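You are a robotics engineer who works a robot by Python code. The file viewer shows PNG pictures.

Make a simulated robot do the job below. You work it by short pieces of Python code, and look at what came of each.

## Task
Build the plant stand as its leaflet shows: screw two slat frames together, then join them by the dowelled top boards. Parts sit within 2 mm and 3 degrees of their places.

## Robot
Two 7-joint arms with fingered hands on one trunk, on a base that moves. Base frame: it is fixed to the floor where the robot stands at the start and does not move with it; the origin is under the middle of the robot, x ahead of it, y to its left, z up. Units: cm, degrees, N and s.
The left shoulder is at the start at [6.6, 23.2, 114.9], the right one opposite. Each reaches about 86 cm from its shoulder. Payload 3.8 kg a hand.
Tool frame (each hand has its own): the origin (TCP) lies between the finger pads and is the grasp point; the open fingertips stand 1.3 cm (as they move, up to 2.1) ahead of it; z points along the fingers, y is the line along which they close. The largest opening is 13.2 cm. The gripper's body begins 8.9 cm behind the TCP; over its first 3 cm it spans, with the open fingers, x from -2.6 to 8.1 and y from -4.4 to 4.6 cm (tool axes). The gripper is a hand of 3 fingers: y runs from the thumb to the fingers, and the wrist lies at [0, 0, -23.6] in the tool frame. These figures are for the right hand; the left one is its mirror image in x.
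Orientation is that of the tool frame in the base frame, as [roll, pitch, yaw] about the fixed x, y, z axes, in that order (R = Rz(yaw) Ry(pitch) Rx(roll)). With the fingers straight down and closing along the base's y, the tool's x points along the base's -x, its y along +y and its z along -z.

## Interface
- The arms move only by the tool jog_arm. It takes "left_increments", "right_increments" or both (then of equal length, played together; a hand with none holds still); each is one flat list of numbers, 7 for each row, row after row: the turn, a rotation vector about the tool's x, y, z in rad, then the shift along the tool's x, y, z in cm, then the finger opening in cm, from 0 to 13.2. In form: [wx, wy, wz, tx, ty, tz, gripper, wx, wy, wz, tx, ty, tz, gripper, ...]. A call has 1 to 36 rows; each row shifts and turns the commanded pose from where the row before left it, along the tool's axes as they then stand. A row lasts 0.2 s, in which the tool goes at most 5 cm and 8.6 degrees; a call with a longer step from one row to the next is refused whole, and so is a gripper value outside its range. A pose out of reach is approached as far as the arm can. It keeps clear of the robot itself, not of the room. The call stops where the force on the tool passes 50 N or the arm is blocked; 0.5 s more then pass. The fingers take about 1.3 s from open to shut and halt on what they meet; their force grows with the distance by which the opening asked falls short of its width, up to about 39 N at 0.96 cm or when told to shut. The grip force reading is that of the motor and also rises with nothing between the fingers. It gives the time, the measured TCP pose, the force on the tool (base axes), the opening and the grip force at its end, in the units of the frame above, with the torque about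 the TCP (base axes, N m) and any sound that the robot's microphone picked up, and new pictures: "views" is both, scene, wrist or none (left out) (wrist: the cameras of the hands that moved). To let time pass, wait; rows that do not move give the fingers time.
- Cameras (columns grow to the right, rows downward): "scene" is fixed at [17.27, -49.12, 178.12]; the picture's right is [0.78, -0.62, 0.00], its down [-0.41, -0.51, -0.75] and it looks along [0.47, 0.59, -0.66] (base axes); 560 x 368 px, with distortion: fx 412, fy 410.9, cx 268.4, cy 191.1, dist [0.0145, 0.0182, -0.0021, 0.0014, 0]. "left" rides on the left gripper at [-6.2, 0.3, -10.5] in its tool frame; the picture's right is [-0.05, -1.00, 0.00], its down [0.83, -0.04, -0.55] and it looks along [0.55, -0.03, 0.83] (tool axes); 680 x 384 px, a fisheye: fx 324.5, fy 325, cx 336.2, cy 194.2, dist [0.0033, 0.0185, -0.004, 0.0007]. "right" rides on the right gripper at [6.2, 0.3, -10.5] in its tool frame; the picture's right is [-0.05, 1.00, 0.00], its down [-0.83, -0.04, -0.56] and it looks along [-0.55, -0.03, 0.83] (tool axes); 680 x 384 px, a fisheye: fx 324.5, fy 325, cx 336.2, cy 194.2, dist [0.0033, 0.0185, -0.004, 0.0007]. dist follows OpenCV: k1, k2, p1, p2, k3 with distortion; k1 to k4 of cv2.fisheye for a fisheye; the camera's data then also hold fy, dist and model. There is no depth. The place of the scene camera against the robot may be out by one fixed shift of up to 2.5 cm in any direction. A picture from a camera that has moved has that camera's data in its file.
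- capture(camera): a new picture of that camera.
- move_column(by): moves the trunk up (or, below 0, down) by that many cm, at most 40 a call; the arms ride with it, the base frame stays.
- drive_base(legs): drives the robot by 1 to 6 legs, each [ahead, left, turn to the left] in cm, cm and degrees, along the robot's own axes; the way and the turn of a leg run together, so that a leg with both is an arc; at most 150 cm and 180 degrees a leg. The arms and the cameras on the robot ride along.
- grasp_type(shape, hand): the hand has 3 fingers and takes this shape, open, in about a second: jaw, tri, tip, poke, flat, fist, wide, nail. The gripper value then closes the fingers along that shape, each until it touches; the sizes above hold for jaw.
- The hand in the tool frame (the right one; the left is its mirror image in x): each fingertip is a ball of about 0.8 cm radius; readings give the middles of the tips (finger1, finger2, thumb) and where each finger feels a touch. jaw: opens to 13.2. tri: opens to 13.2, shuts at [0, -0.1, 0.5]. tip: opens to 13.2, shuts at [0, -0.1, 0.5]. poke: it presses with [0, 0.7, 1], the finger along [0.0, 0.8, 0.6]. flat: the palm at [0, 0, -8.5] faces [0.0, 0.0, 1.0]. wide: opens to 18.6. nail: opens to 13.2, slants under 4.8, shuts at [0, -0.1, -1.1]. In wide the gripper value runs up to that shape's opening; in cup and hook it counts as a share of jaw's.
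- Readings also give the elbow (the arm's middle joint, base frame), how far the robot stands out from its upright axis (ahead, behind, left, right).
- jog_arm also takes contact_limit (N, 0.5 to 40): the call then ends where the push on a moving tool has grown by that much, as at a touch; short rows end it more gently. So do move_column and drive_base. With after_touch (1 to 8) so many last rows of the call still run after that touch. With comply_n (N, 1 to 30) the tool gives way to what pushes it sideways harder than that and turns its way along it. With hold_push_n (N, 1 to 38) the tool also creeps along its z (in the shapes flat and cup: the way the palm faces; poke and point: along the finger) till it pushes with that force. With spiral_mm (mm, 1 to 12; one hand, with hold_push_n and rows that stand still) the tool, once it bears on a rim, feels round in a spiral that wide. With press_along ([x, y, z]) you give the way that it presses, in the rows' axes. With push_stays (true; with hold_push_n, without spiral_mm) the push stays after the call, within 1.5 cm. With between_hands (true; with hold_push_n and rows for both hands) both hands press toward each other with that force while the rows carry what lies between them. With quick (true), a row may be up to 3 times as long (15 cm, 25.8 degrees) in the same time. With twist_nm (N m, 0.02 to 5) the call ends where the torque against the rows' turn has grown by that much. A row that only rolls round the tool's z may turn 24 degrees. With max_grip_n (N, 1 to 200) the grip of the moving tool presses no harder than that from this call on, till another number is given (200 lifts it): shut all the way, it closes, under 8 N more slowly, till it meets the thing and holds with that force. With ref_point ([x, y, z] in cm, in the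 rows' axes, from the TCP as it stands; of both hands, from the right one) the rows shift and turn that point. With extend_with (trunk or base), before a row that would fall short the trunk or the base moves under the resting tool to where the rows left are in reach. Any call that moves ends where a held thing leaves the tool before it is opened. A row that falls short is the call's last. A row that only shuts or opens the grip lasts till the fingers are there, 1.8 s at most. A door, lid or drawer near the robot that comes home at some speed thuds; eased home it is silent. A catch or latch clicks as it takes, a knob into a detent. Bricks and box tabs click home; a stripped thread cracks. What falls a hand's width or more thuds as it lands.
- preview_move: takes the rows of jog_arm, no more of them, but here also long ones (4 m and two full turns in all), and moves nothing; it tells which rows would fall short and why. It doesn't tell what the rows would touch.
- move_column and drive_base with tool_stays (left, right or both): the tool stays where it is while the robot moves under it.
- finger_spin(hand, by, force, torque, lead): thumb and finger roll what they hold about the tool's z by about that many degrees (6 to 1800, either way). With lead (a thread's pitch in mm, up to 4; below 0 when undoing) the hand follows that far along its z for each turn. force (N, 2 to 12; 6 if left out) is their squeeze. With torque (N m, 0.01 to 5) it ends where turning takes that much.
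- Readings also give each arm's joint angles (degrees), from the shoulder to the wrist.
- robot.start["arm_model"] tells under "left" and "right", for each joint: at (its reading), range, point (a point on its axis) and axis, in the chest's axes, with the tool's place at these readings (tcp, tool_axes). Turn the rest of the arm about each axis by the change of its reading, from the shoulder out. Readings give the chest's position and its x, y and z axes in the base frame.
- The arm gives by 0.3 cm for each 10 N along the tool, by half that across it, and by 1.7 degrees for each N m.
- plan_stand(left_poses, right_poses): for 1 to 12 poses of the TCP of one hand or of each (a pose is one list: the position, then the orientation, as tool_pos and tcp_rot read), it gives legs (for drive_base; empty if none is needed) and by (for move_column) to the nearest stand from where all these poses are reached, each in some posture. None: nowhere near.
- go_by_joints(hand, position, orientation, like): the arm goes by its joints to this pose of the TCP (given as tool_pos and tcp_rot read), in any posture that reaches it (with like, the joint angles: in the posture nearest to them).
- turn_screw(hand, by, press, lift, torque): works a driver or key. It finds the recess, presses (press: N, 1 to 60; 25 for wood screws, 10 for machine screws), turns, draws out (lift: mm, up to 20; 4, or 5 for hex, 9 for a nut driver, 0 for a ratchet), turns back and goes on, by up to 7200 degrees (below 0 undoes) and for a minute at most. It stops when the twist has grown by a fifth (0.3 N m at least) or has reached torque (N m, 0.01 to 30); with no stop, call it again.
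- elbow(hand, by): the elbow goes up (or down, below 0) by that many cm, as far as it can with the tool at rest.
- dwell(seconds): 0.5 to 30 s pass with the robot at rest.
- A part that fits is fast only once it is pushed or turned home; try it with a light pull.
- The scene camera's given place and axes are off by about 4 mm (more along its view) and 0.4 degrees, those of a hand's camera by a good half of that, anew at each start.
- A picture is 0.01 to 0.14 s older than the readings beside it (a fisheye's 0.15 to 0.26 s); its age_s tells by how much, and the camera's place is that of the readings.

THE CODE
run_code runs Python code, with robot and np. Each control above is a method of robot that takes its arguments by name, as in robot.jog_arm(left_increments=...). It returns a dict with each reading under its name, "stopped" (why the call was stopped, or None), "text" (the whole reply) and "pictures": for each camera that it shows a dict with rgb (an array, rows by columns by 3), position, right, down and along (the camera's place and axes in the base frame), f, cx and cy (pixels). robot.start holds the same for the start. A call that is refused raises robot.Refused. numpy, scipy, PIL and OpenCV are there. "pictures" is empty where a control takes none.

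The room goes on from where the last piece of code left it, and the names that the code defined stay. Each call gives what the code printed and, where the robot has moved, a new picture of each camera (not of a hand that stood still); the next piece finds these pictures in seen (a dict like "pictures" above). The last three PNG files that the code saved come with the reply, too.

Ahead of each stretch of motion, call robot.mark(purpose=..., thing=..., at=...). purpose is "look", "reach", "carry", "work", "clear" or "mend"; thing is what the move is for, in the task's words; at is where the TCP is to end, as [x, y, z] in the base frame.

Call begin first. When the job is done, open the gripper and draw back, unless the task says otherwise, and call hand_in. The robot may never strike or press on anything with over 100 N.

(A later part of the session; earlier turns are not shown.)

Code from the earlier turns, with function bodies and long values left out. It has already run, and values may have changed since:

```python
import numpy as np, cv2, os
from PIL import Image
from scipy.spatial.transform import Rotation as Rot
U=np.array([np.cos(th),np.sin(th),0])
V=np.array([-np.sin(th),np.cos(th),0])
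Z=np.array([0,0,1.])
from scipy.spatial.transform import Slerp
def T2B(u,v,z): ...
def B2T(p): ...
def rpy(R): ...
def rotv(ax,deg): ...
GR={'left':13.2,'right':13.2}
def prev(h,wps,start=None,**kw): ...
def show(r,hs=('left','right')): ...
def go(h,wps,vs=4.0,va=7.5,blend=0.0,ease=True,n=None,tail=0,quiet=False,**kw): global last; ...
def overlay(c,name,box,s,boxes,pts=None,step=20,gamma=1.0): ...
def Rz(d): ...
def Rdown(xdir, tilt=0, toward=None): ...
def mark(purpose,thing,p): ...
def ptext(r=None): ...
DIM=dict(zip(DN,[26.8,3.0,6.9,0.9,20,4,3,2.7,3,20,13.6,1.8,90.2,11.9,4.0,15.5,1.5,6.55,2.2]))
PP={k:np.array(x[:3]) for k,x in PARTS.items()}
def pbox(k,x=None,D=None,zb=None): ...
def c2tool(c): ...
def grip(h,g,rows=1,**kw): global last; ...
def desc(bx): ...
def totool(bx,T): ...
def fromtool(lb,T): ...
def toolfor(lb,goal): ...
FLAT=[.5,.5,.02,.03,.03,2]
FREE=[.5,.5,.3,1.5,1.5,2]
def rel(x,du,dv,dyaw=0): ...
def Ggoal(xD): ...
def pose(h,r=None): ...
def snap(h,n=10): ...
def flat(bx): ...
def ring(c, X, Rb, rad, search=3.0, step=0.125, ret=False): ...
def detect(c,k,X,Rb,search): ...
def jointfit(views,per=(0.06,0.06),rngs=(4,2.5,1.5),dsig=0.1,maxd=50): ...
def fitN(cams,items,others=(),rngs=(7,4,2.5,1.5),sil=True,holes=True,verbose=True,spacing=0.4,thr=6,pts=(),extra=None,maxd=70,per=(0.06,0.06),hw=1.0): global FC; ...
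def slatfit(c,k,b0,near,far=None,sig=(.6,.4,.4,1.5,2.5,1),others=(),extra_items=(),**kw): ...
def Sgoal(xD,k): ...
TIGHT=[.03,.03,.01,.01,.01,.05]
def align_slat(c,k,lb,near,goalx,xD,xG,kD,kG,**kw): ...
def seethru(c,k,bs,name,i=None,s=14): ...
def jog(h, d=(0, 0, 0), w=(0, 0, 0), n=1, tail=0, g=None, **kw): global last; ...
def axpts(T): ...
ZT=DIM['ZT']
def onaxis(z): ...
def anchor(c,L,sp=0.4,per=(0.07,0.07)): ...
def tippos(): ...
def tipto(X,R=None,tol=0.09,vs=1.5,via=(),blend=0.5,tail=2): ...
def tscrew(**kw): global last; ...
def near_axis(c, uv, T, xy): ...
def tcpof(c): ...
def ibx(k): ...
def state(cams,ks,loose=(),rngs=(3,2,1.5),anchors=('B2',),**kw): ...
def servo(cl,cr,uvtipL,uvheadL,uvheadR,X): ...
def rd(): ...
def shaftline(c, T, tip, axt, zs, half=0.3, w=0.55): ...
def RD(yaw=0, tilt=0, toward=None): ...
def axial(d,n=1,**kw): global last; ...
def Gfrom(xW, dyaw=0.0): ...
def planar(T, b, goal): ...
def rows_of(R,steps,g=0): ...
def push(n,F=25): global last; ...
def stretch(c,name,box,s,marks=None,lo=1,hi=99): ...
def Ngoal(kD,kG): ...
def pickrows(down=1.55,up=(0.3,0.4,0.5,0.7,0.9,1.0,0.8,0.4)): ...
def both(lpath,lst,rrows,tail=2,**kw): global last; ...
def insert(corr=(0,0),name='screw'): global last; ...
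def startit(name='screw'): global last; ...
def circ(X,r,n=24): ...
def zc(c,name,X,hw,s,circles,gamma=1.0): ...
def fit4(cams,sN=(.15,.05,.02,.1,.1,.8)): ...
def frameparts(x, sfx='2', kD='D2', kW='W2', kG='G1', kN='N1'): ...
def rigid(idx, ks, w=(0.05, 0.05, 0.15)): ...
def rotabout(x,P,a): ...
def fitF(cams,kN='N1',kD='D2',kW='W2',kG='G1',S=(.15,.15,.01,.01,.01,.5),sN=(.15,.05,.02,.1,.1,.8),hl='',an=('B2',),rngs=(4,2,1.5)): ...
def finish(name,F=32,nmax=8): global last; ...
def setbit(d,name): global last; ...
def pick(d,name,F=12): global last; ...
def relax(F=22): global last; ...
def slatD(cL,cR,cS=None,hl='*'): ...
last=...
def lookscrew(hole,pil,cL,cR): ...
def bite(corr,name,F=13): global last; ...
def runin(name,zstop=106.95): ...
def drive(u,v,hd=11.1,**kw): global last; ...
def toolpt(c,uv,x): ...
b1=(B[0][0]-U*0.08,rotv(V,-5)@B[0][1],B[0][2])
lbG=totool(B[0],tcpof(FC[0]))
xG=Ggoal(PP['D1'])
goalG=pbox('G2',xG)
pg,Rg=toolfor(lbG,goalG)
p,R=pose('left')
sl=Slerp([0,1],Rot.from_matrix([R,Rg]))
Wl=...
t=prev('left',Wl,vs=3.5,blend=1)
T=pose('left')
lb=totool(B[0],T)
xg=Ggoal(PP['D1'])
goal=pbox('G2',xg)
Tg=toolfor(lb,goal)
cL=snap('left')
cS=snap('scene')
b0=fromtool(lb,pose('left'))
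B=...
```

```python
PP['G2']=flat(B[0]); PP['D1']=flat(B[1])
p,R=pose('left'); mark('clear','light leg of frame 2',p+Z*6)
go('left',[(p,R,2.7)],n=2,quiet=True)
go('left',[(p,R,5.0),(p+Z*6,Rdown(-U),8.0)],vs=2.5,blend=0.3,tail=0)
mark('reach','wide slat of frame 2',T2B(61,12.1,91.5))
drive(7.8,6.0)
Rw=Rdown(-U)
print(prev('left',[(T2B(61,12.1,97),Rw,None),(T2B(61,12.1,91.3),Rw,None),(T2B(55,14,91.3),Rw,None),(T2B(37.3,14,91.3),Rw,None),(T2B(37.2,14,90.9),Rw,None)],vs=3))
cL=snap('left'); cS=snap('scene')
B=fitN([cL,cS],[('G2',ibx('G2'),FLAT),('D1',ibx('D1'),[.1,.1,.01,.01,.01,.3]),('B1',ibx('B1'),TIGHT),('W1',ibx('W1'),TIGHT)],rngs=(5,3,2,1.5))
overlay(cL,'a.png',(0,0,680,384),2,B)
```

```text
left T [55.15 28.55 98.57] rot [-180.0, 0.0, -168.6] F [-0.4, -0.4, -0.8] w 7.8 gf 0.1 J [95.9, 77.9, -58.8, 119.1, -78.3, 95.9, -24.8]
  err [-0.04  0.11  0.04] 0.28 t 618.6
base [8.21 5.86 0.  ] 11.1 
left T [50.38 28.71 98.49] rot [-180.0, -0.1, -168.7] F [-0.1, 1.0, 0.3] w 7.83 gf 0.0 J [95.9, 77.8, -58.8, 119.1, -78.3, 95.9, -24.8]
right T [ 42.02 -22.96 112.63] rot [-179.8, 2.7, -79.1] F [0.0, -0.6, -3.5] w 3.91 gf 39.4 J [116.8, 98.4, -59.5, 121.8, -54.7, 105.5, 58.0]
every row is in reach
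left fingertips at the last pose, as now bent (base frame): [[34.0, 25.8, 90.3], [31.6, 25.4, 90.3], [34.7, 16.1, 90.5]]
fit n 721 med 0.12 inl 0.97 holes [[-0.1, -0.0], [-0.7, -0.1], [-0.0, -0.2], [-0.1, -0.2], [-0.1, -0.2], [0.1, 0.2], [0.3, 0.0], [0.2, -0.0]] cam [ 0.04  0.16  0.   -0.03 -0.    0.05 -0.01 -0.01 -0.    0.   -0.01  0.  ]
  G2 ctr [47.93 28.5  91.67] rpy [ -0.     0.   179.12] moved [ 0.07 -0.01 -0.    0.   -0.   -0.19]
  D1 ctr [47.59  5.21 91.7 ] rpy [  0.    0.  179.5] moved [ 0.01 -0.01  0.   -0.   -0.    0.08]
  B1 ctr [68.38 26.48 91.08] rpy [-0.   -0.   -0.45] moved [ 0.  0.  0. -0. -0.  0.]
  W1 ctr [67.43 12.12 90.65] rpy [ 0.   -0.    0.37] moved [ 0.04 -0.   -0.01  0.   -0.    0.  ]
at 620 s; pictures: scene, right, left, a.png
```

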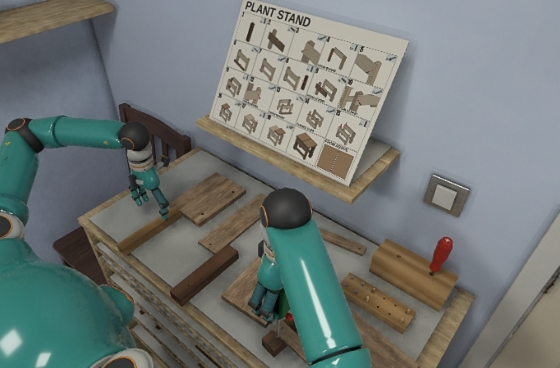

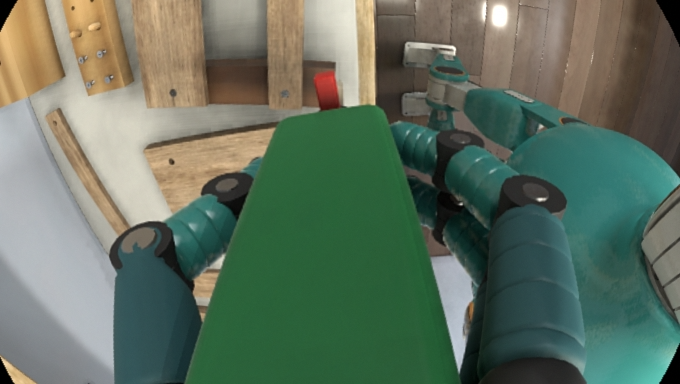

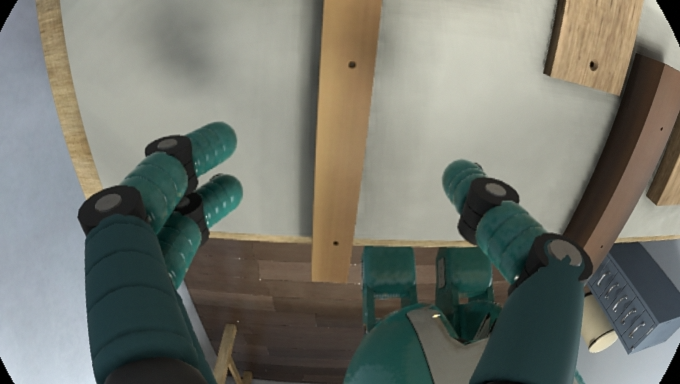

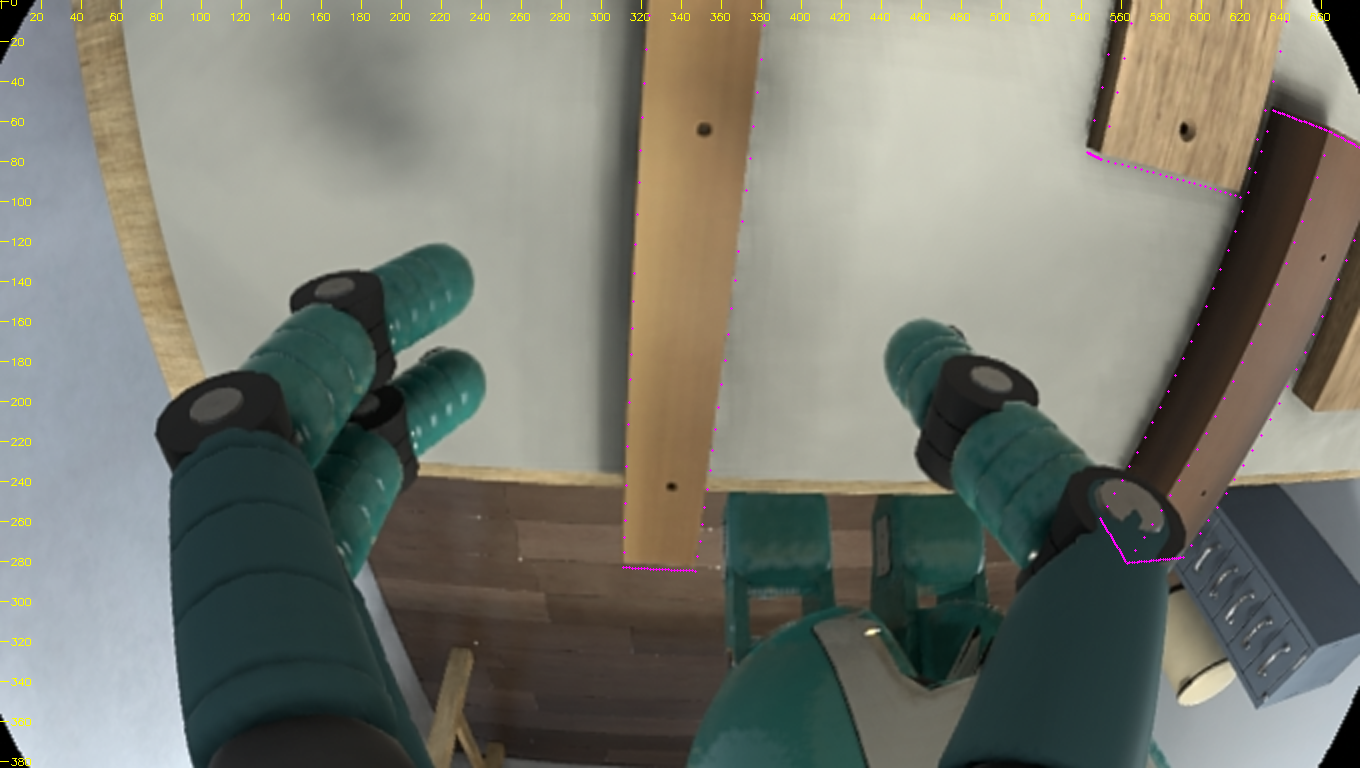

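```python
PP['G2']=flat(B[0]); PP['W1']=flat(B[3])
mark('reach','wide slat of frame 2',T2B(61,12.08,91.4))
Rw=Rdown(Rz(0.37)@(-U))
go('left',[(T2B(57.5,13.0,96.0),Rw,8.6),(T2B(60.3,12.08,94.8),Rw,8.6),(T2B(61,12.08,92.3),Rw,8.6)],vs=3.2,blend=0.4,tail=2)
cL=snap('left'); cS=snap('scene')
B=fitN([cL,cS],[('W1',ibx('W1'),FLAT),('D1',ibx('D1'),TIGHT),('B1',ibx('B1'),TIGHT),('G2',ibx('G2'),TIGHT)],rngs=(5,3,2,1.5))
overlay(cL,'a.png',(0,0,680,384),2,B); print(B2T(np.array(last['left_fingertips'])))
```

```text
left T [60.92 12.2  92.28] rot [-180.0, -0.1, -168.7] F [-1.1, 0.7, -0.6] w 8.39 gf 0.0 J [101.6, 42.0, -67.6, 85.8, -91.0, 94.1, -24.2]
  err [-0.06  0.    0.01] 0.22 t 622.4
fit n 557 med 0.13 inl 0.97 holes [[0.1, -0.3], [-0.1, 0.1], [-0.8, -0.6], [0.1, 0.2], [-0.2, -0.1], [0.1, -0.2]] cam [ 0.   -0.   -0.05 -0.04  0.03 -0.04 -0.01 -0.01 -0.    0.01 -0.01  0.  ]
  W1 ctr [67.43 12.09 90.63] rpy [-0.   -0.01  0.27] moved [-0.   -0.03 -0.02 -0.   -0.01 -0.1 ]
  D1 ctr [47.6   5.22 91.69] rpy [ -0.     0.   179.39] moved [ 0.02 -0.    0.    0.   -0.   -0.03]
  B1 ctr [68.37 26.46 91.08] rpy [-0.   -0.   -0.46] moved [-0.01 -0.02 -0.   -0.   -0.   -0.  ]
  G2 ctr [47.92 28.51 91.68] rpy [ -0.     0.   179.13] moved [-0.01  0.02  0.    0.   -0.    0.01]
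[[-0.23  5.11  0.51]
 [ 2.17  4.67  0.52]
 [-0.99 -5.06  0.38]]
at 622 s; pictures: scene, left, a.png
```

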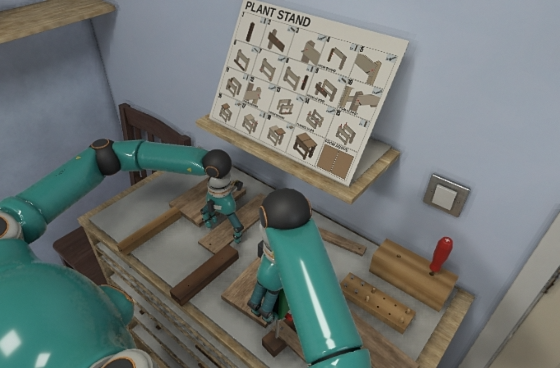

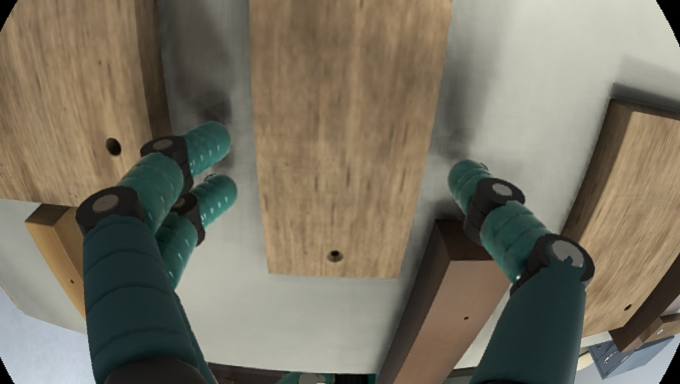

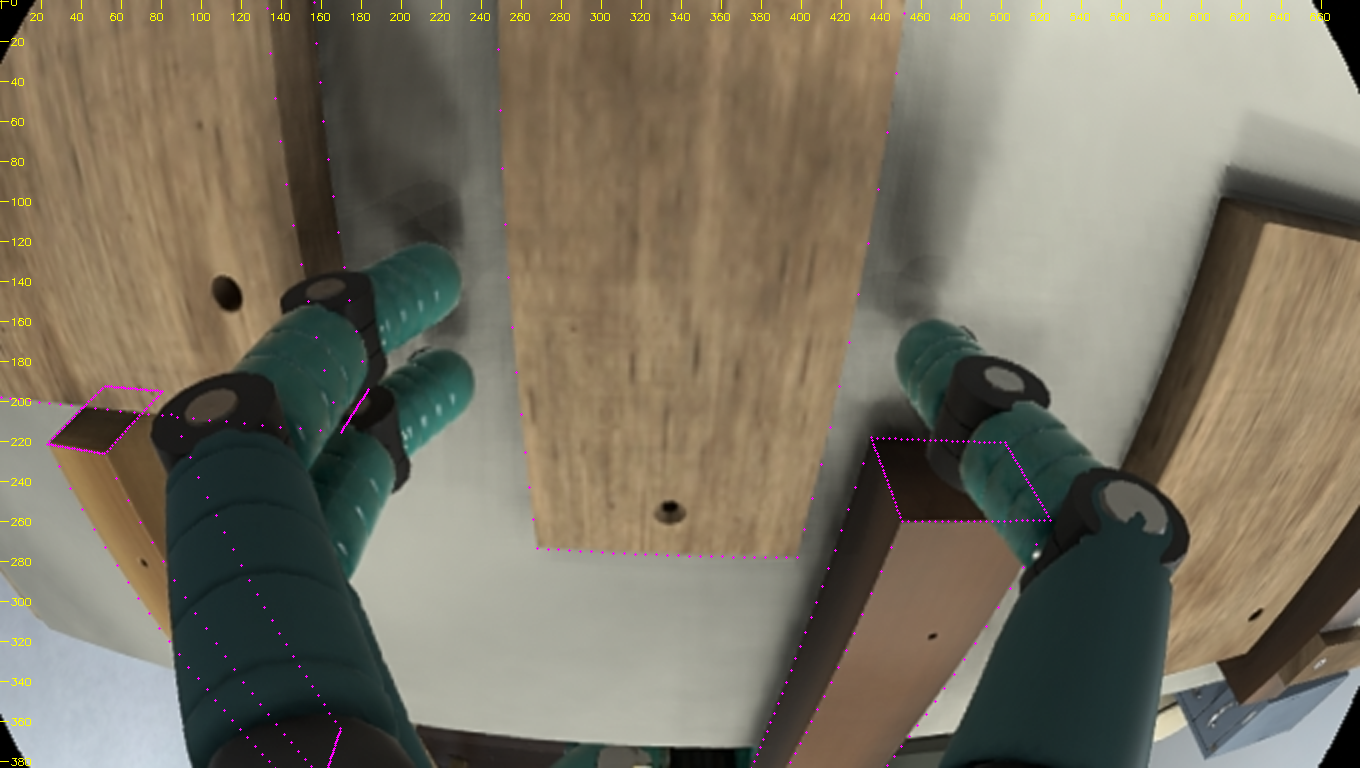

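```python
p,R=pose('left'); mark('reach','wide slat of frame 2',T2B(61,12.08,91.4))
last=robot.jog_arm(left_increments=rows_of(R,[(0,0,-0.35),(0,0,-0.25)],8.0)+rows_of(R,[(0,0,-0.15),(0,0,-0.1),(0,0,-0.05),(0,0,-0.05)],7.6),contact_limit=3); GR['left']=7.6; show(last,('left',))
grip('left',6.0,rows=2,max_grip_n=10,hold_push_n=2.5); show(last,('left',))
p,R=pose('left'); mark('carry','wide slat of frame 2 (slide it to the mat edge)',T2B(37.2,14.2,p[2]))
st=[(-0.3,0.3,0),(-0.6,0.6,0),(-0.9,0.6,0),(-1.3,0.4,0),(-1.5,0.2,0),(-1.5,0,0),(-1.0,0,0),(-0.5,0,0),(0,0,0),(0,0,0)]
last=robot.jog_arm(left_increments=rows_of(R,st,6.0),hold_push_n=2.5); show(last,('left',))
cL=snap('left'); cS=snap('scene'); p1,R1=pose('left'); d=B2T(p1-p)
B=fitN([cL,cS],[('W1',pbox('W1',PP['W1']+[d[0],d[1],0]),FLAT),('D1',ibx('D1'),TIGHT),('B1',ibx('B1'),TIGHT),('G2',ibx('G2'),TIGHT)],rngs=(7,4,2,1.5))
overlay(cL,'a.png',(0,0,680,384),2,B)
```

```text
left T [60.81 12.11 91.41] rot [-180.0, 0.0, -168.6] F [0.3, 0.0, 2.8] w 7.53 gf 0.1 J [100.9, 41.8, -68.0, 85.9, -91.7, 93.3, -24.2]
left grip 6.46 9.7 F [0.5, 1.2, 2.8] tips [[-1.32, 4.07, 0.43], [1.2, 4.09, 0.54], [-0.03, -4.09, 0.43]] 
left_touch: [[-1.27, 3.61, 0.7], [1.21, 3.58, 0.66], [-0.05, -3.49, 0.58]]
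right_touch: [[1.1, 1.87, 0.51], [-1.24, 2.24, 0.58], [0.12, -2.22, 0.21]]
left T [60.82 12.13 91.44] rot [-180.0, 0.0, -168.7] F [0.5, 1.2, 2.8] w 6.46 gf 9.7 J [100.9, 41.8, -68.0, 85.9, -91.7, 93.3, -24.2]
left T [53.37 14.07 91.69] rot [-179.7, 0.1, -168.6] F [0.9, 0.8, 2.3] w 6.38 gf 5.3 J [97.7, 50.2, -66.2, 107.2, -90.3, 93.4, -11.6]
fit n 594 med 0.12 inl 0.96 holes [[-0.5, -0.1], [0.1, 0.0], [-0.9, -0.5], [0.1, 0.2], [0.3, 0.0], [-0.1, -0.2], [0.2, -0.3]] cam [-0.05 -0.02  0.04 -0.03 -0.01  0.01 -0.01 -0.   -0.    0.   -0.01  0.  ]
  W1 ctr [59.91 14.21 90.66] rpy [0.   0.   2.29] moved [-0.03  0.12  0.01  0.    0.    1.91]
  D1 ctr [47.6   5.21 91.69] rpy [  0.    0.  179.4] moved [ 0.02 -0.01 -0.   -0.   -0.   -0.02]
  B1 ctr [68.37 26.47 91.08] rpy [ 0.   -0.   -0.43] moved [-0.01 -0.01 -0.    0.   -0.    0.02]
  G2 ctr [47.93 28.5  91.67] rpy [ -0.     0.   179.13] moved [ 0.    0.   -0.    0.   -0.    0.01]
at 627 s; pictures: scene, left, a.png
```

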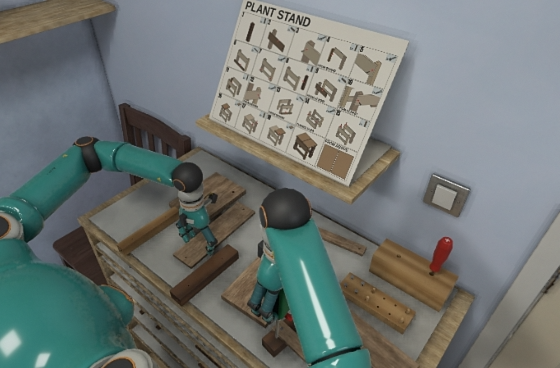

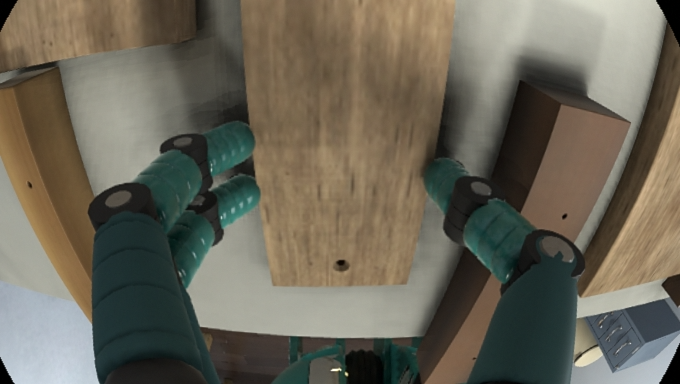

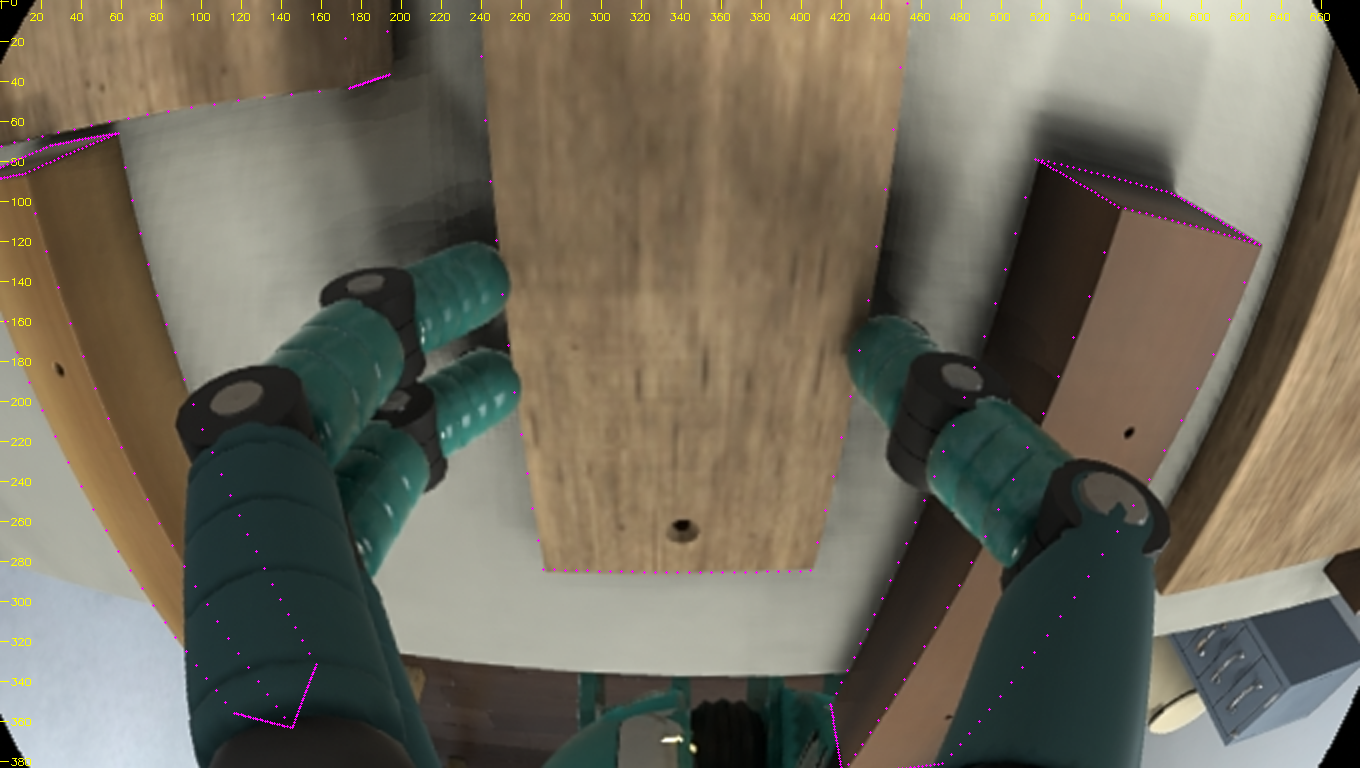

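```python
PP['W1']=flat(B[0]); p,R=pose('left')
st=[(-0.6,0.1,-0.03),(-1.2,0.2,-0.03),(-1.8,0.3,-0.03),(-2.0,0.3,0),(-2.0,0.2,0),(-2.0,0,0),(-2.0,0,0),(-1.8,0,0),(-1.4,0,0),(-0.9,0,0),(-0.45,0,0),(0,0,0),(0,0,0)]
last=robot.jog_arm(left_increments=rows_of(R,st,6.0),hold_push_n=3.5); show(last,('left',))
cL=snap('left'); cS=snap('scene'); p1,R1=pose('left'); d=B2T(p1-p)
B=fitN([cL,cS],[('W1',pbox('W1',PP['W1']+[d[0],d[1],0]),[.5,.5,.1,.5,.5,2]),('D1',ibx('D1'),TIGHT),('B1',ibx('B1'),TIGHT),('G2',ibx('G2'),TIGHT)],rngs=(7,4,2,1.5))
overlay(cL,'a.png',(0,0,680,384),2,B); ptext()
```

```text
left T [37.1  15.23 91.62] rot [179.9, 0.0, -168.6] F [-0.9, 0.5, 2.5] w 5.15 gf 0.8 J [95.5, 53.1, -64.3, 140.4, -88.1, 94.1, 18.2]
fit n 530 med 0.13 inl 0.92 holes [[0.1, -0.7], [-1.0, -1.2], [0.1, 0.3], [0.3, 0.0], [0.2, -0.0], [-0.2, -1.2]] cam [ 0.02 -0.01  0.03 -0.02 -0.01  0.01 -0.01 -0.   -0.    0.   -0.01  0.  ]
  W1 ctr [44.21 15.48 90.51] rpy [0.44 0.17 5.4 ] moved [ 0.54  0.06 -0.14  0.43  0.2   3.11]
  D1 ctr [47.59  5.2  91.7 ] rpy [  0.     0.   179.42] moved [ 0.   -0.02  0.   -0.   -0.    0.  ]
  B1 ctr [68.38 26.48 91.08] rpy [ 0.   -0.   -0.46] moved [ 0.  0.  0.  0. -0. -0.]
  G2 ctr [47.93 28.51 91.67] rpy [ -0.     0.   179.11] moved [ 0.    0.01 -0.    0.   -0.   -0.01]
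left_touch: [[-1.26, 3.2, 0.99], -, [-0.01, -3.66, 1.36]]
right_touch: [[1.12, 1.89, 0.5], [-1.27, 2.27, 0.47], [0.07, -2.2, 0.19]]
at 631 s; pictures: scene, left, a.png
```

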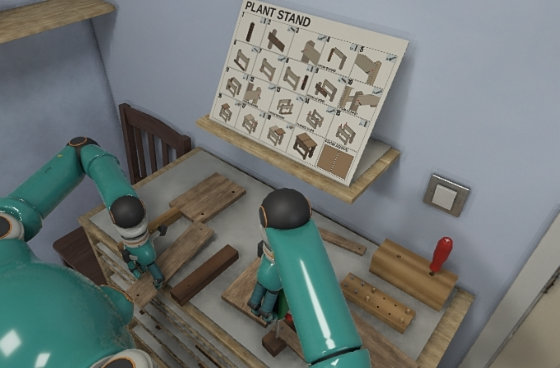

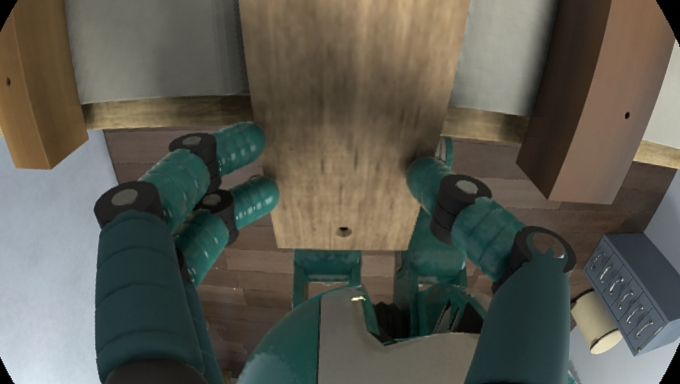

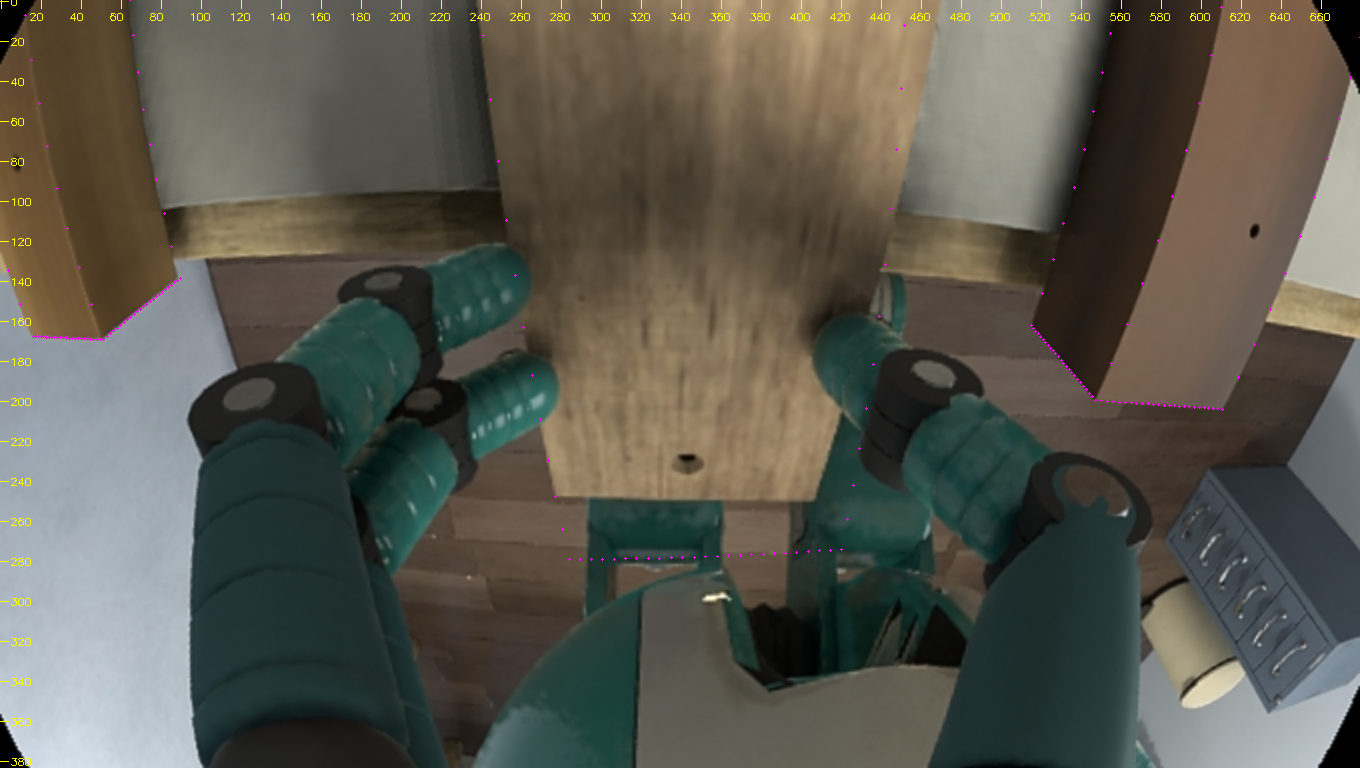

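```python
best=None
for pit in (-4,-7,-10,-13):
    b=pbox('W1',[44.3,15.4,3.0]); piv=T2B(39.7,15.2,ZT); Rr=rotv(V,pit); b=(piv+Rr@(b[0]-piv),Rr@b[1],b[2])
    Bq=fitN([cL,cS],[('W1',b,[.7,.5,.5,2,3,2]),('D1',ibx('D1'),TIGHT),('B1',ibx('B1'),TIGHT),('G2',ibx('G2'),TIGHT)],rngs=(10,7,4,2,1.5),verbose=False); print(pit,desc(Bq[0]))
    if pit==-10: B=Bq
overlay(cL,'a.png',(0,0,680,384),2,B); overlay(cS,'b.png',(90,180,260,330),6,B)
```

```text
-4 ctr [44.28 15.43 90.61] rpy [ 4.38 -0.12  5.5 ]
-7 ctr [44.44 15.23 91.64] rpy [ -0.37 -12.07   2.16]
-10 ctr [44.43 15.23 91.64] rpy [ -0.35 -12.09   2.15]
-13 ctr [44.43 15.23 91.64] rpy [ -0.34 -12.12   2.14]
at 631 s; pictures: a.png, b.png
```

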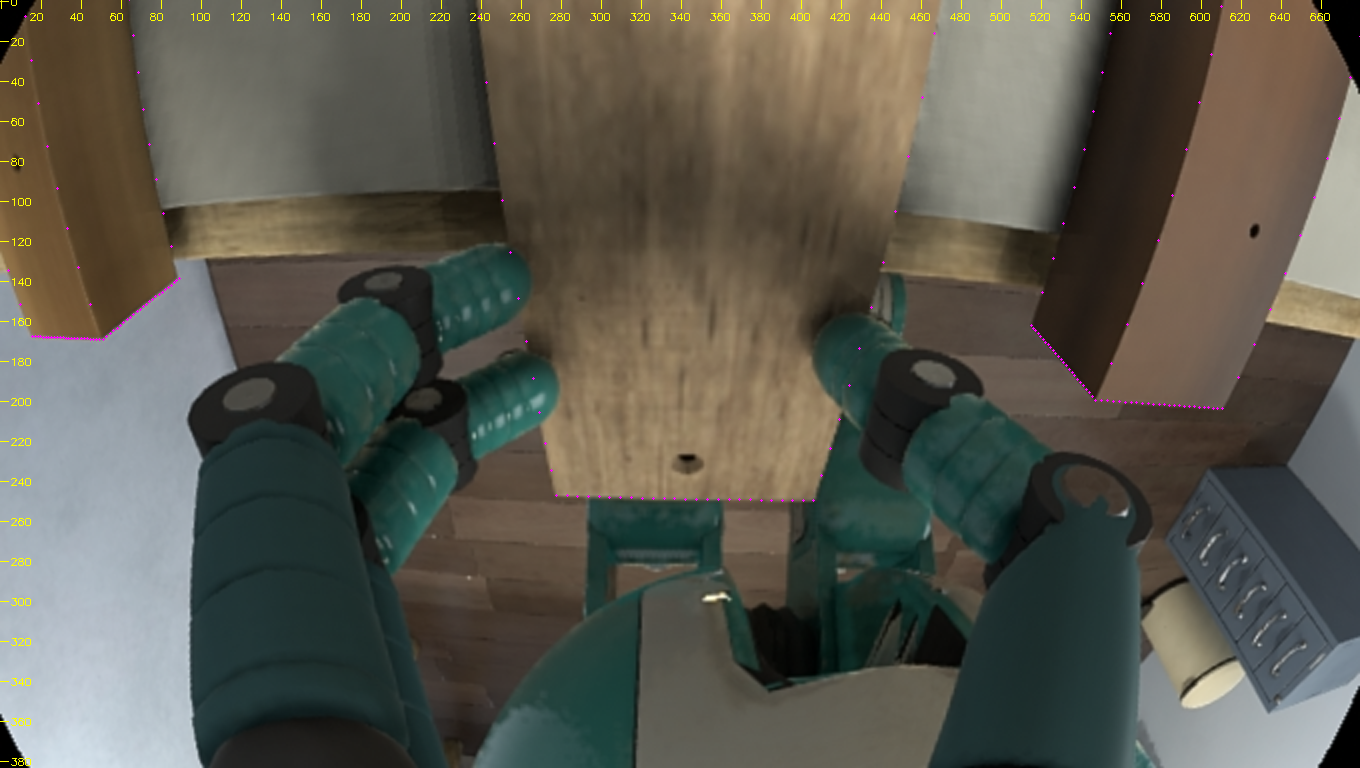

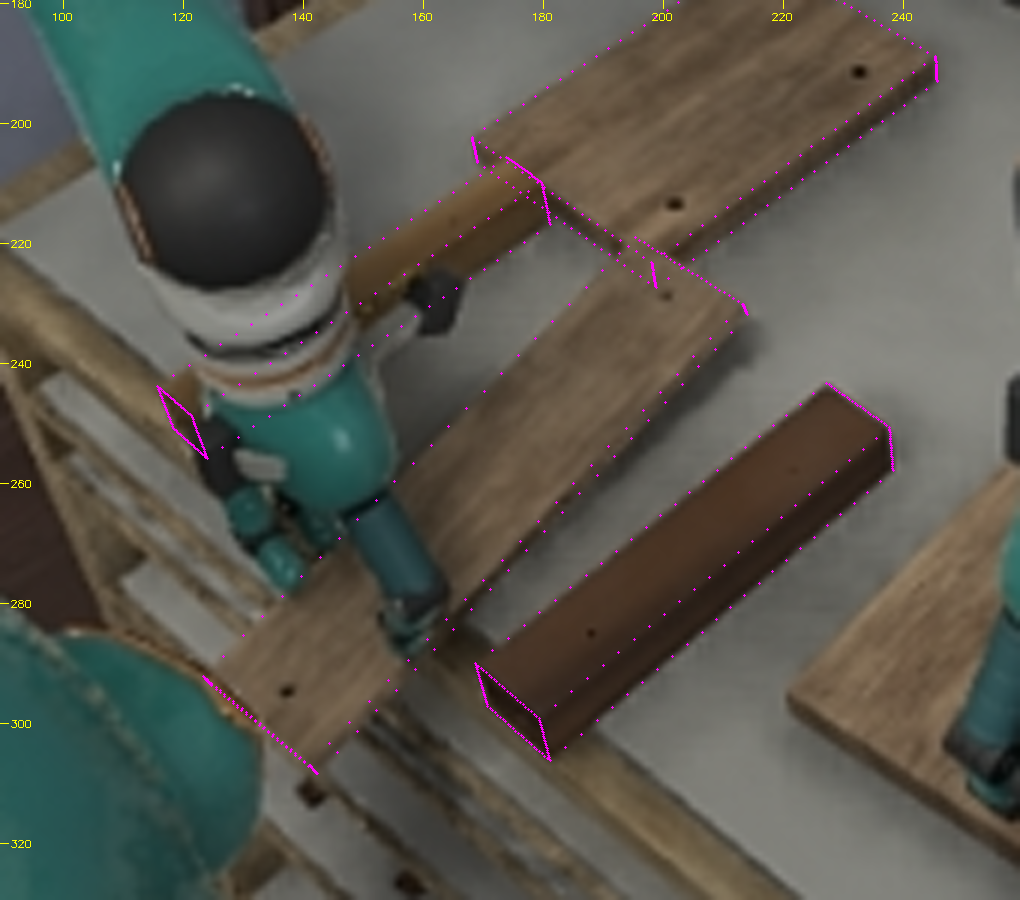

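```python
p,R=pose('left'); mark('reach','wide slat of frame 2 (grip by its edges)',T2B(37.3,15.0,90.92))
last=robot.jog_arm(left_increments=rows_of(R,[(0,0,0.15),(0,0,0.2),(0,0,0.2),(0,0,0.2)],6.0)+rows_of(R,[(0.1,-0.1,0.1),(0,-0.1,0)],8.6)+rows_of(R,[(0,0,0)]*2,8.6)); GR['left']=8.6; show(last,('left',))
cL=snap('left'); cS=snap('scene')
B=fitN([cL,cS],[('W1',pbox('W1',[44.45,15.23,2.15]),[.5,.5,.05,.3,.3,2]),('D1',ibx('D1'),TIGHT),('B1',ibx('B1'),TIGHT),('G2',ibx('G2'),TIGHT)],rngs=(7,4,2,1.5))
overlay(cL,'a.png',(0,0,680,384),2,B); ptext()
```

```text
left T [37.18 15.03 92.37] rot [179.9, 0.0, -168.6] F [-0.5, -0.3, 0.2] w 8.24 gf 0.1 J [96.5, 52.9, -63.4, 139.9, -86.6, 94.5, 18.3]
fit n 597 med 0.1 inl 0.98 holes [[-0.1, -0.4], [0.2, -0.8], [-0.8, -1.3], [0.1, 0.3], [0.2, 0.0], [0.2, -0.0], [0.1, -0.4]] cam [-0.04 -0.07 -0.01  0.01 -0.   -0.03 -0.01 -0.   -0.    0.   -0.01  0.  ]
  W1 ctr [44.62 15.21 90.64] rpy [ 0.05 -0.17  2.35] moved [ 0.17 -0.02 -0.01  0.05 -0.16  0.2 ]
  D1 ctr [47.58  5.2  91.7 ] rpy [  0.     0.   179.42] moved [-0.   -0.03  0.   -0.   -0.   -0.  ]
  B1 ctr [68.38 26.48 91.08] rpy [ 0.    0.   -0.46] moved [ 0. -0.  0.  0.  0. -0.]
  G2 ctr [47.92 28.5  91.67] rpy [ -0.    -0.   179.11] moved [-0.01  0.01 -0.    0.    0.   -0.01]
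right_touch: [[1.1, 2.0, 0.52], [-1.17, 2.2, 0.56], [0.05, -2.18, 0.21]]
at 632 s; pictures: scene, left, a.png
```

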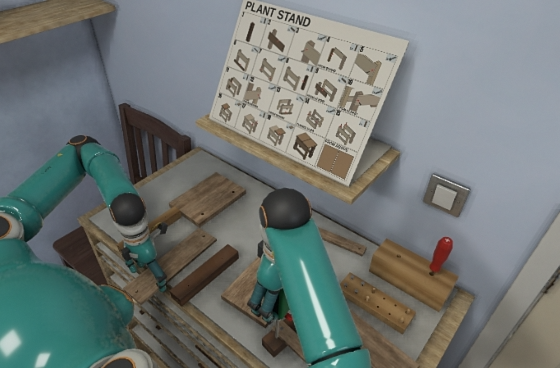

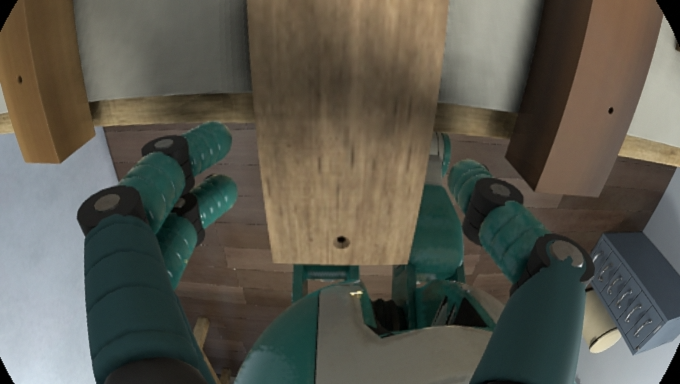

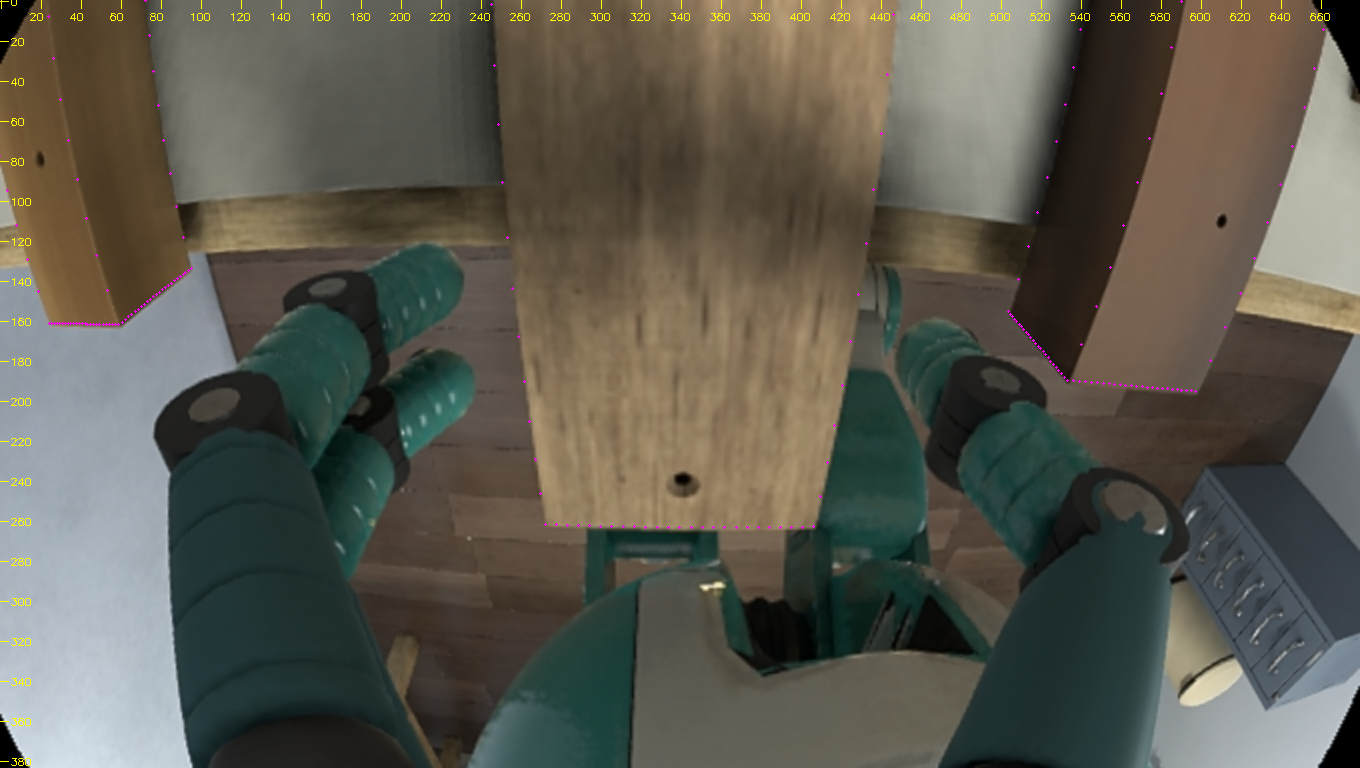

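```python
PP['W1']=flat(B[0]); x=PP['W1']; g=rel(x,-7.05,0); Rg=Rdown(Rz(x[2])@(-U)); pg=T2B(g[0],g[1]+0.03,90.92); print(g)
go('left',[(pg+Z*0.6,Rg,8.4),(pg,Rg,8.0)],vs=0.7,va=2,tail=1,contact_limit=5)
grip('left',5.5,rows=3,max_grip_n=24); show(last,('left',))
T0=pose('left'); lbW=totool(ibx('W1'),T0); print(lbW[0])
mark('carry','wide slat of frame 2',T2B(41.5,9.6,94.5))
p,R=T0
go('left',[(p+Z*4.5+U*0.8,rotv(V,-3)@R,None)],vs=1.2,tail=2)
cL=snap('left'); cS=snap('scene'); T=pose('left'); b=fromtool(lbW,T); Rr=rotv(V,4); b=(T[0]+Rr@(b[0]-T[0]),Rr@b[1],b[2])
B=fitN([cL,cS],[('W1',b,[.3,.3,.5,2,3,2]),('D1',ibx('D1'),TIGHT),('B1',ibx('B1'),TIGHT),('G2',ibx('G2'),TIGHT)],rngs=(10,7,4,2,1.5))
overlay(cL,'a.png',(0,0,680,384),2,B); ptext()
```

```text
[37.57 14.92  2.35]
left T [37.56 15.   90.92] rot [-179.9, 0.0, -166.4] F [0.9, -0.2, -0.4] w 7.88 gf 0.1 J [94.7, 52.5, -65.1, 139.3, -89.7, 94.0, 19.6]
  err [ 0.02 -0.02  0.01] 0.12 t 633.8
left grip 6.35 24.2 F [0.5, -0.1, -0.1] tips [[-1.09, 4.15, 0.53], [1.21, 4.15, 0.51], [0.01, -4.02, 0.39]] 
left_touch: [[-1.05, 3.56, 0.46], [1.22, 3.58, 0.4], [0.03, -3.4, 0.35]]
right_touch: [[1.07, 1.91, 0.55], [-1.2, 2.21, 0.48], [0.05, -2.24, 0.24]]
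left T [37.56 15.01 90.91] rot [180.0, 0.0, -166.4] F [0.5, -0.1, -0.1] w 6.35 gf 24.2 J [94.7, 52.5, -65.1, 139.3, -89.7, 94.0, 19.6]
[-7.02 -0.03  0.27]
left T [38.39 14.94 95.35] rot [-180.0, 2.9, -166.4] F [-0.7, 0.1, 0.0] w 6.35 gf 23.8 J [100.2, 53.6, -60.3, 139.1, -83.5, 96.7, 20.4]
  err [-0.02 -0.   -0.01] 0.14 t 636.7
fit n 589 med 0.11 inl 0.96 holes [[-0.3, -0.1], [-0.0, -0.4], [-0.5, -0.9], [0.1, 0.1], [0.2, 0.0], [0.1, -0.1], [1.2, 1.5]] cam [-0.   -0.02 -0.   -0.   -0.01 -0.01 -0.01 -0.    0.   -0.   -0.01 -0.  ]
  W1 ctr [45.4  15.23 95.2 ] rpy [-0.09 -0.58  2.19] moved [ 0.01  0.02  0.2  -0.17 -1.68 -0.19]
  D1 ctr [47.59  5.2  91.69] rpy [ -0.     0.   179.41] moved [ 0.01 -0.03  0.   -0.   -0.   -0.01]
  B1 ctr [68.37 26.47 91.08] rpy [ 0.    0.   -0.46] moved [-0.   -0.01 -0.    0.    0.   -0.  ]
  G2 ctr [47.93 28.52 91.67] rpy [ -0.     0.   179.12] moved [-0.    0.02  0.    0.   -0.   -0.  ]
left_touch: [[-1.2, 3.54, 0.48], [1.17, 3.56, 0.52], [0.02, -3.4, 0.43]]
right_touch: [[1.12, 1.9, 0.5], [-1.22, 2.21, 0.45], [0.1, -2.22, 0.2]]
at 637 s; pictures: scene, left, a.png
```

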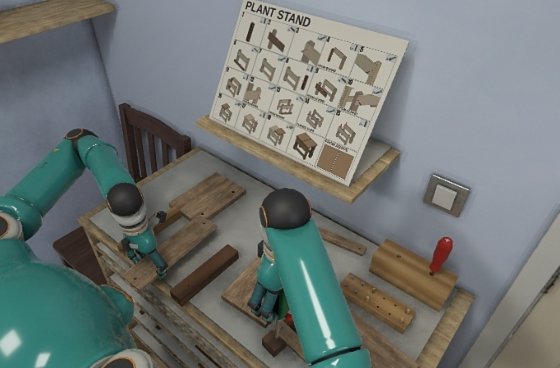

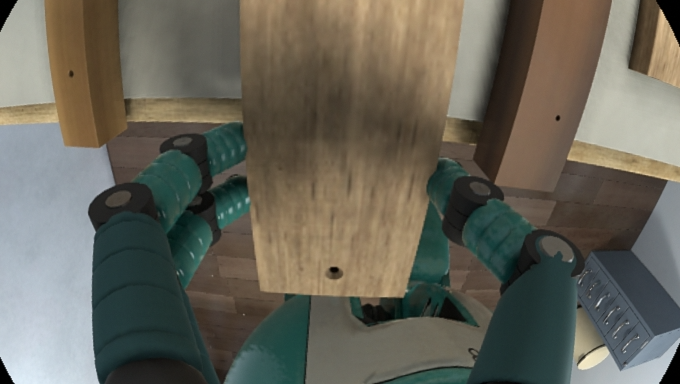

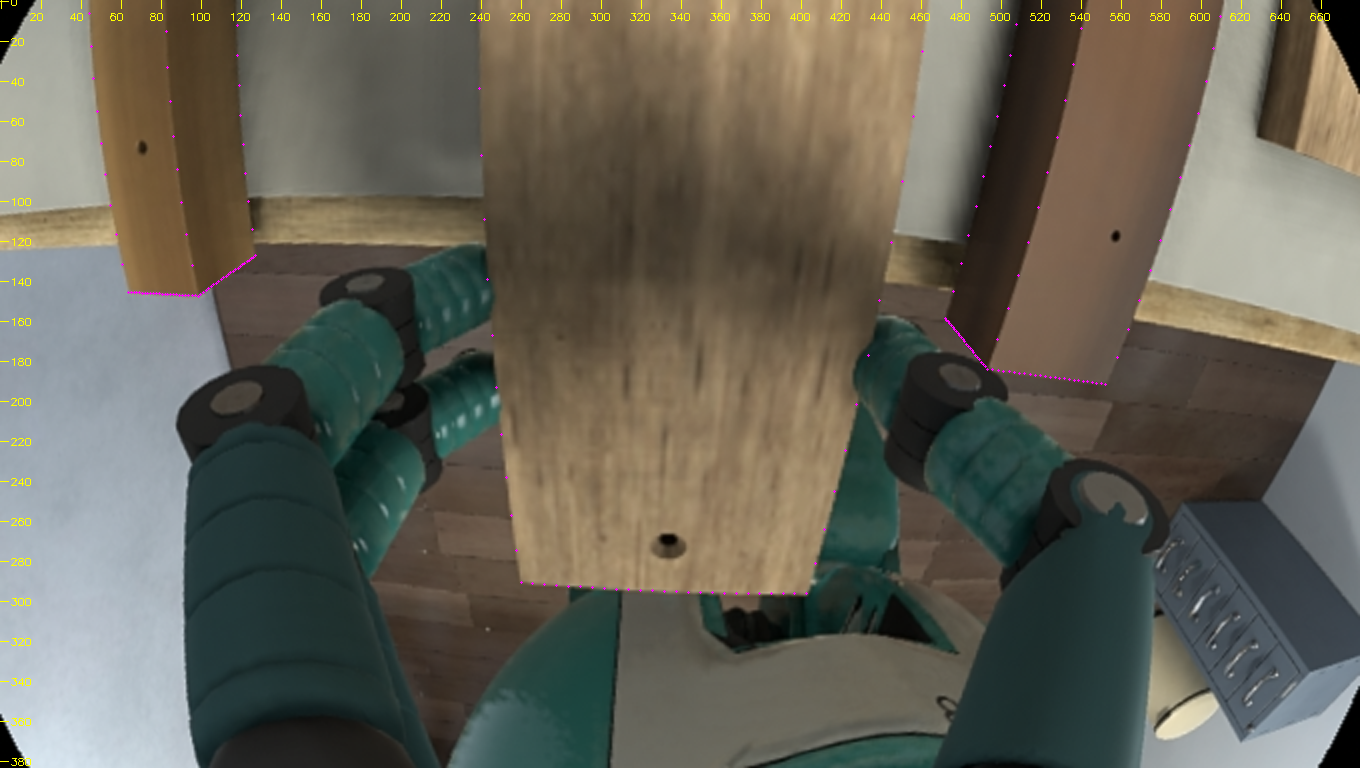

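```python
lbW=totool(B[0],T); PP['D1']=np.array([47.59,5.21,179.41]); PP['G2']=np.array([47.92,28.51,179.12])
xg=Sgoal(PP['D1'],'W'); goal=pbox('W1',xg,zb=ZT+DIM['tD']); Tg=toolfor(lbW,goal); print(xg,B2T(Tg[0]),rpy(Tg[1]))
wps=[(Tg[0]+Z*2.2,Tg[1],None),(Tg[0]+Z*0.5,Tg[1],None)]
print(prev('left',wps,vs=2,va=7))
mark('carry','wide slat of frame 2',Tg[0])
go('left',wps,vs=1.5,va=6.5,blend=0.4,tail=2)
cL=snap('left'); cS=snap('scene'); T=pose('left')
B=fitN([cL,cS],[('W1',fromtool(lbW,T),[.2,.2,.3,1,1,1]),('D1',ibx('D1'),[.15,.15,.01,.01,.01,.3]),('G2',ibx('G2'),[.15,.15,.01,.01,.01,.3]),('B1',ibx('B1'),TIGHT),('B2',ibx('B2'),TIGHT)],rngs=(6,4,2,1.5))
overlay(cL,'a.png',(0,0,680,384),2,B)
```

```text
[41.72 16.62 89.41] [41.68  9.59 93.9 ] [179.89   2.32 -79.2 ]
every row is in reach
left fingertips at the last pose, as now bent (base frame): [[34.8, 17.9, 93.9], [35.2, 15.6, 93.8], [43.0, 18.3, 94.0]]
left T [41.66  9.63 94.28] rot [-180.0, 2.2, -79.3] F [-0.3, 1.4, -0.9] w 6.35 gf 24.0 J [105.0, 44.0, -67.9, 124.4, -84.2, 94.9, 103.1]
  err [ 0.01 -0.03 -0.07] 0.3 t 640.6
fit n 589 med 0.13 inl 0.94 holes [[0.2, -0.3], [0.3, -0.0], [0.3, -0.1]] cam [ 0.08  0.03 -0.12  0.01 -0.01 -0.   -0.02  0.01 -0.01 -0.01 -0.02 -0.  ]
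  W1 ctr [41.83 16.67 94.06] rpy [-0.06  0.98 89.25] moved [ 0.09  0.08  0.04 -0.79  0.15 -0.04]
  D1 ctr [47.57  5.19 91.69] rpy [  0.    -0.   179.39] moved [-0.02 -0.02 -0.   -0.    0.   -0.02]
  G2 ctr [47.96 28.55 91.67] rpy [  0.     0.   179.11] moved [ 0.04  0.04  0.   -0.   -0.   -0.01]
  B1 ctr [68.36 26.46 91.08] rpy [ 0.   -0.   -0.45] moved [-0.02 -0.02 -0.    0.   -0.    0.01]
  B2 ctr [55.78 -8.52 91.08] rpy [-0.   -0.    4.05] moved [ 0.02 -0.    0.    0.   -0.   -0.01]
at 641 s; pictures: scene, left, a.png
```

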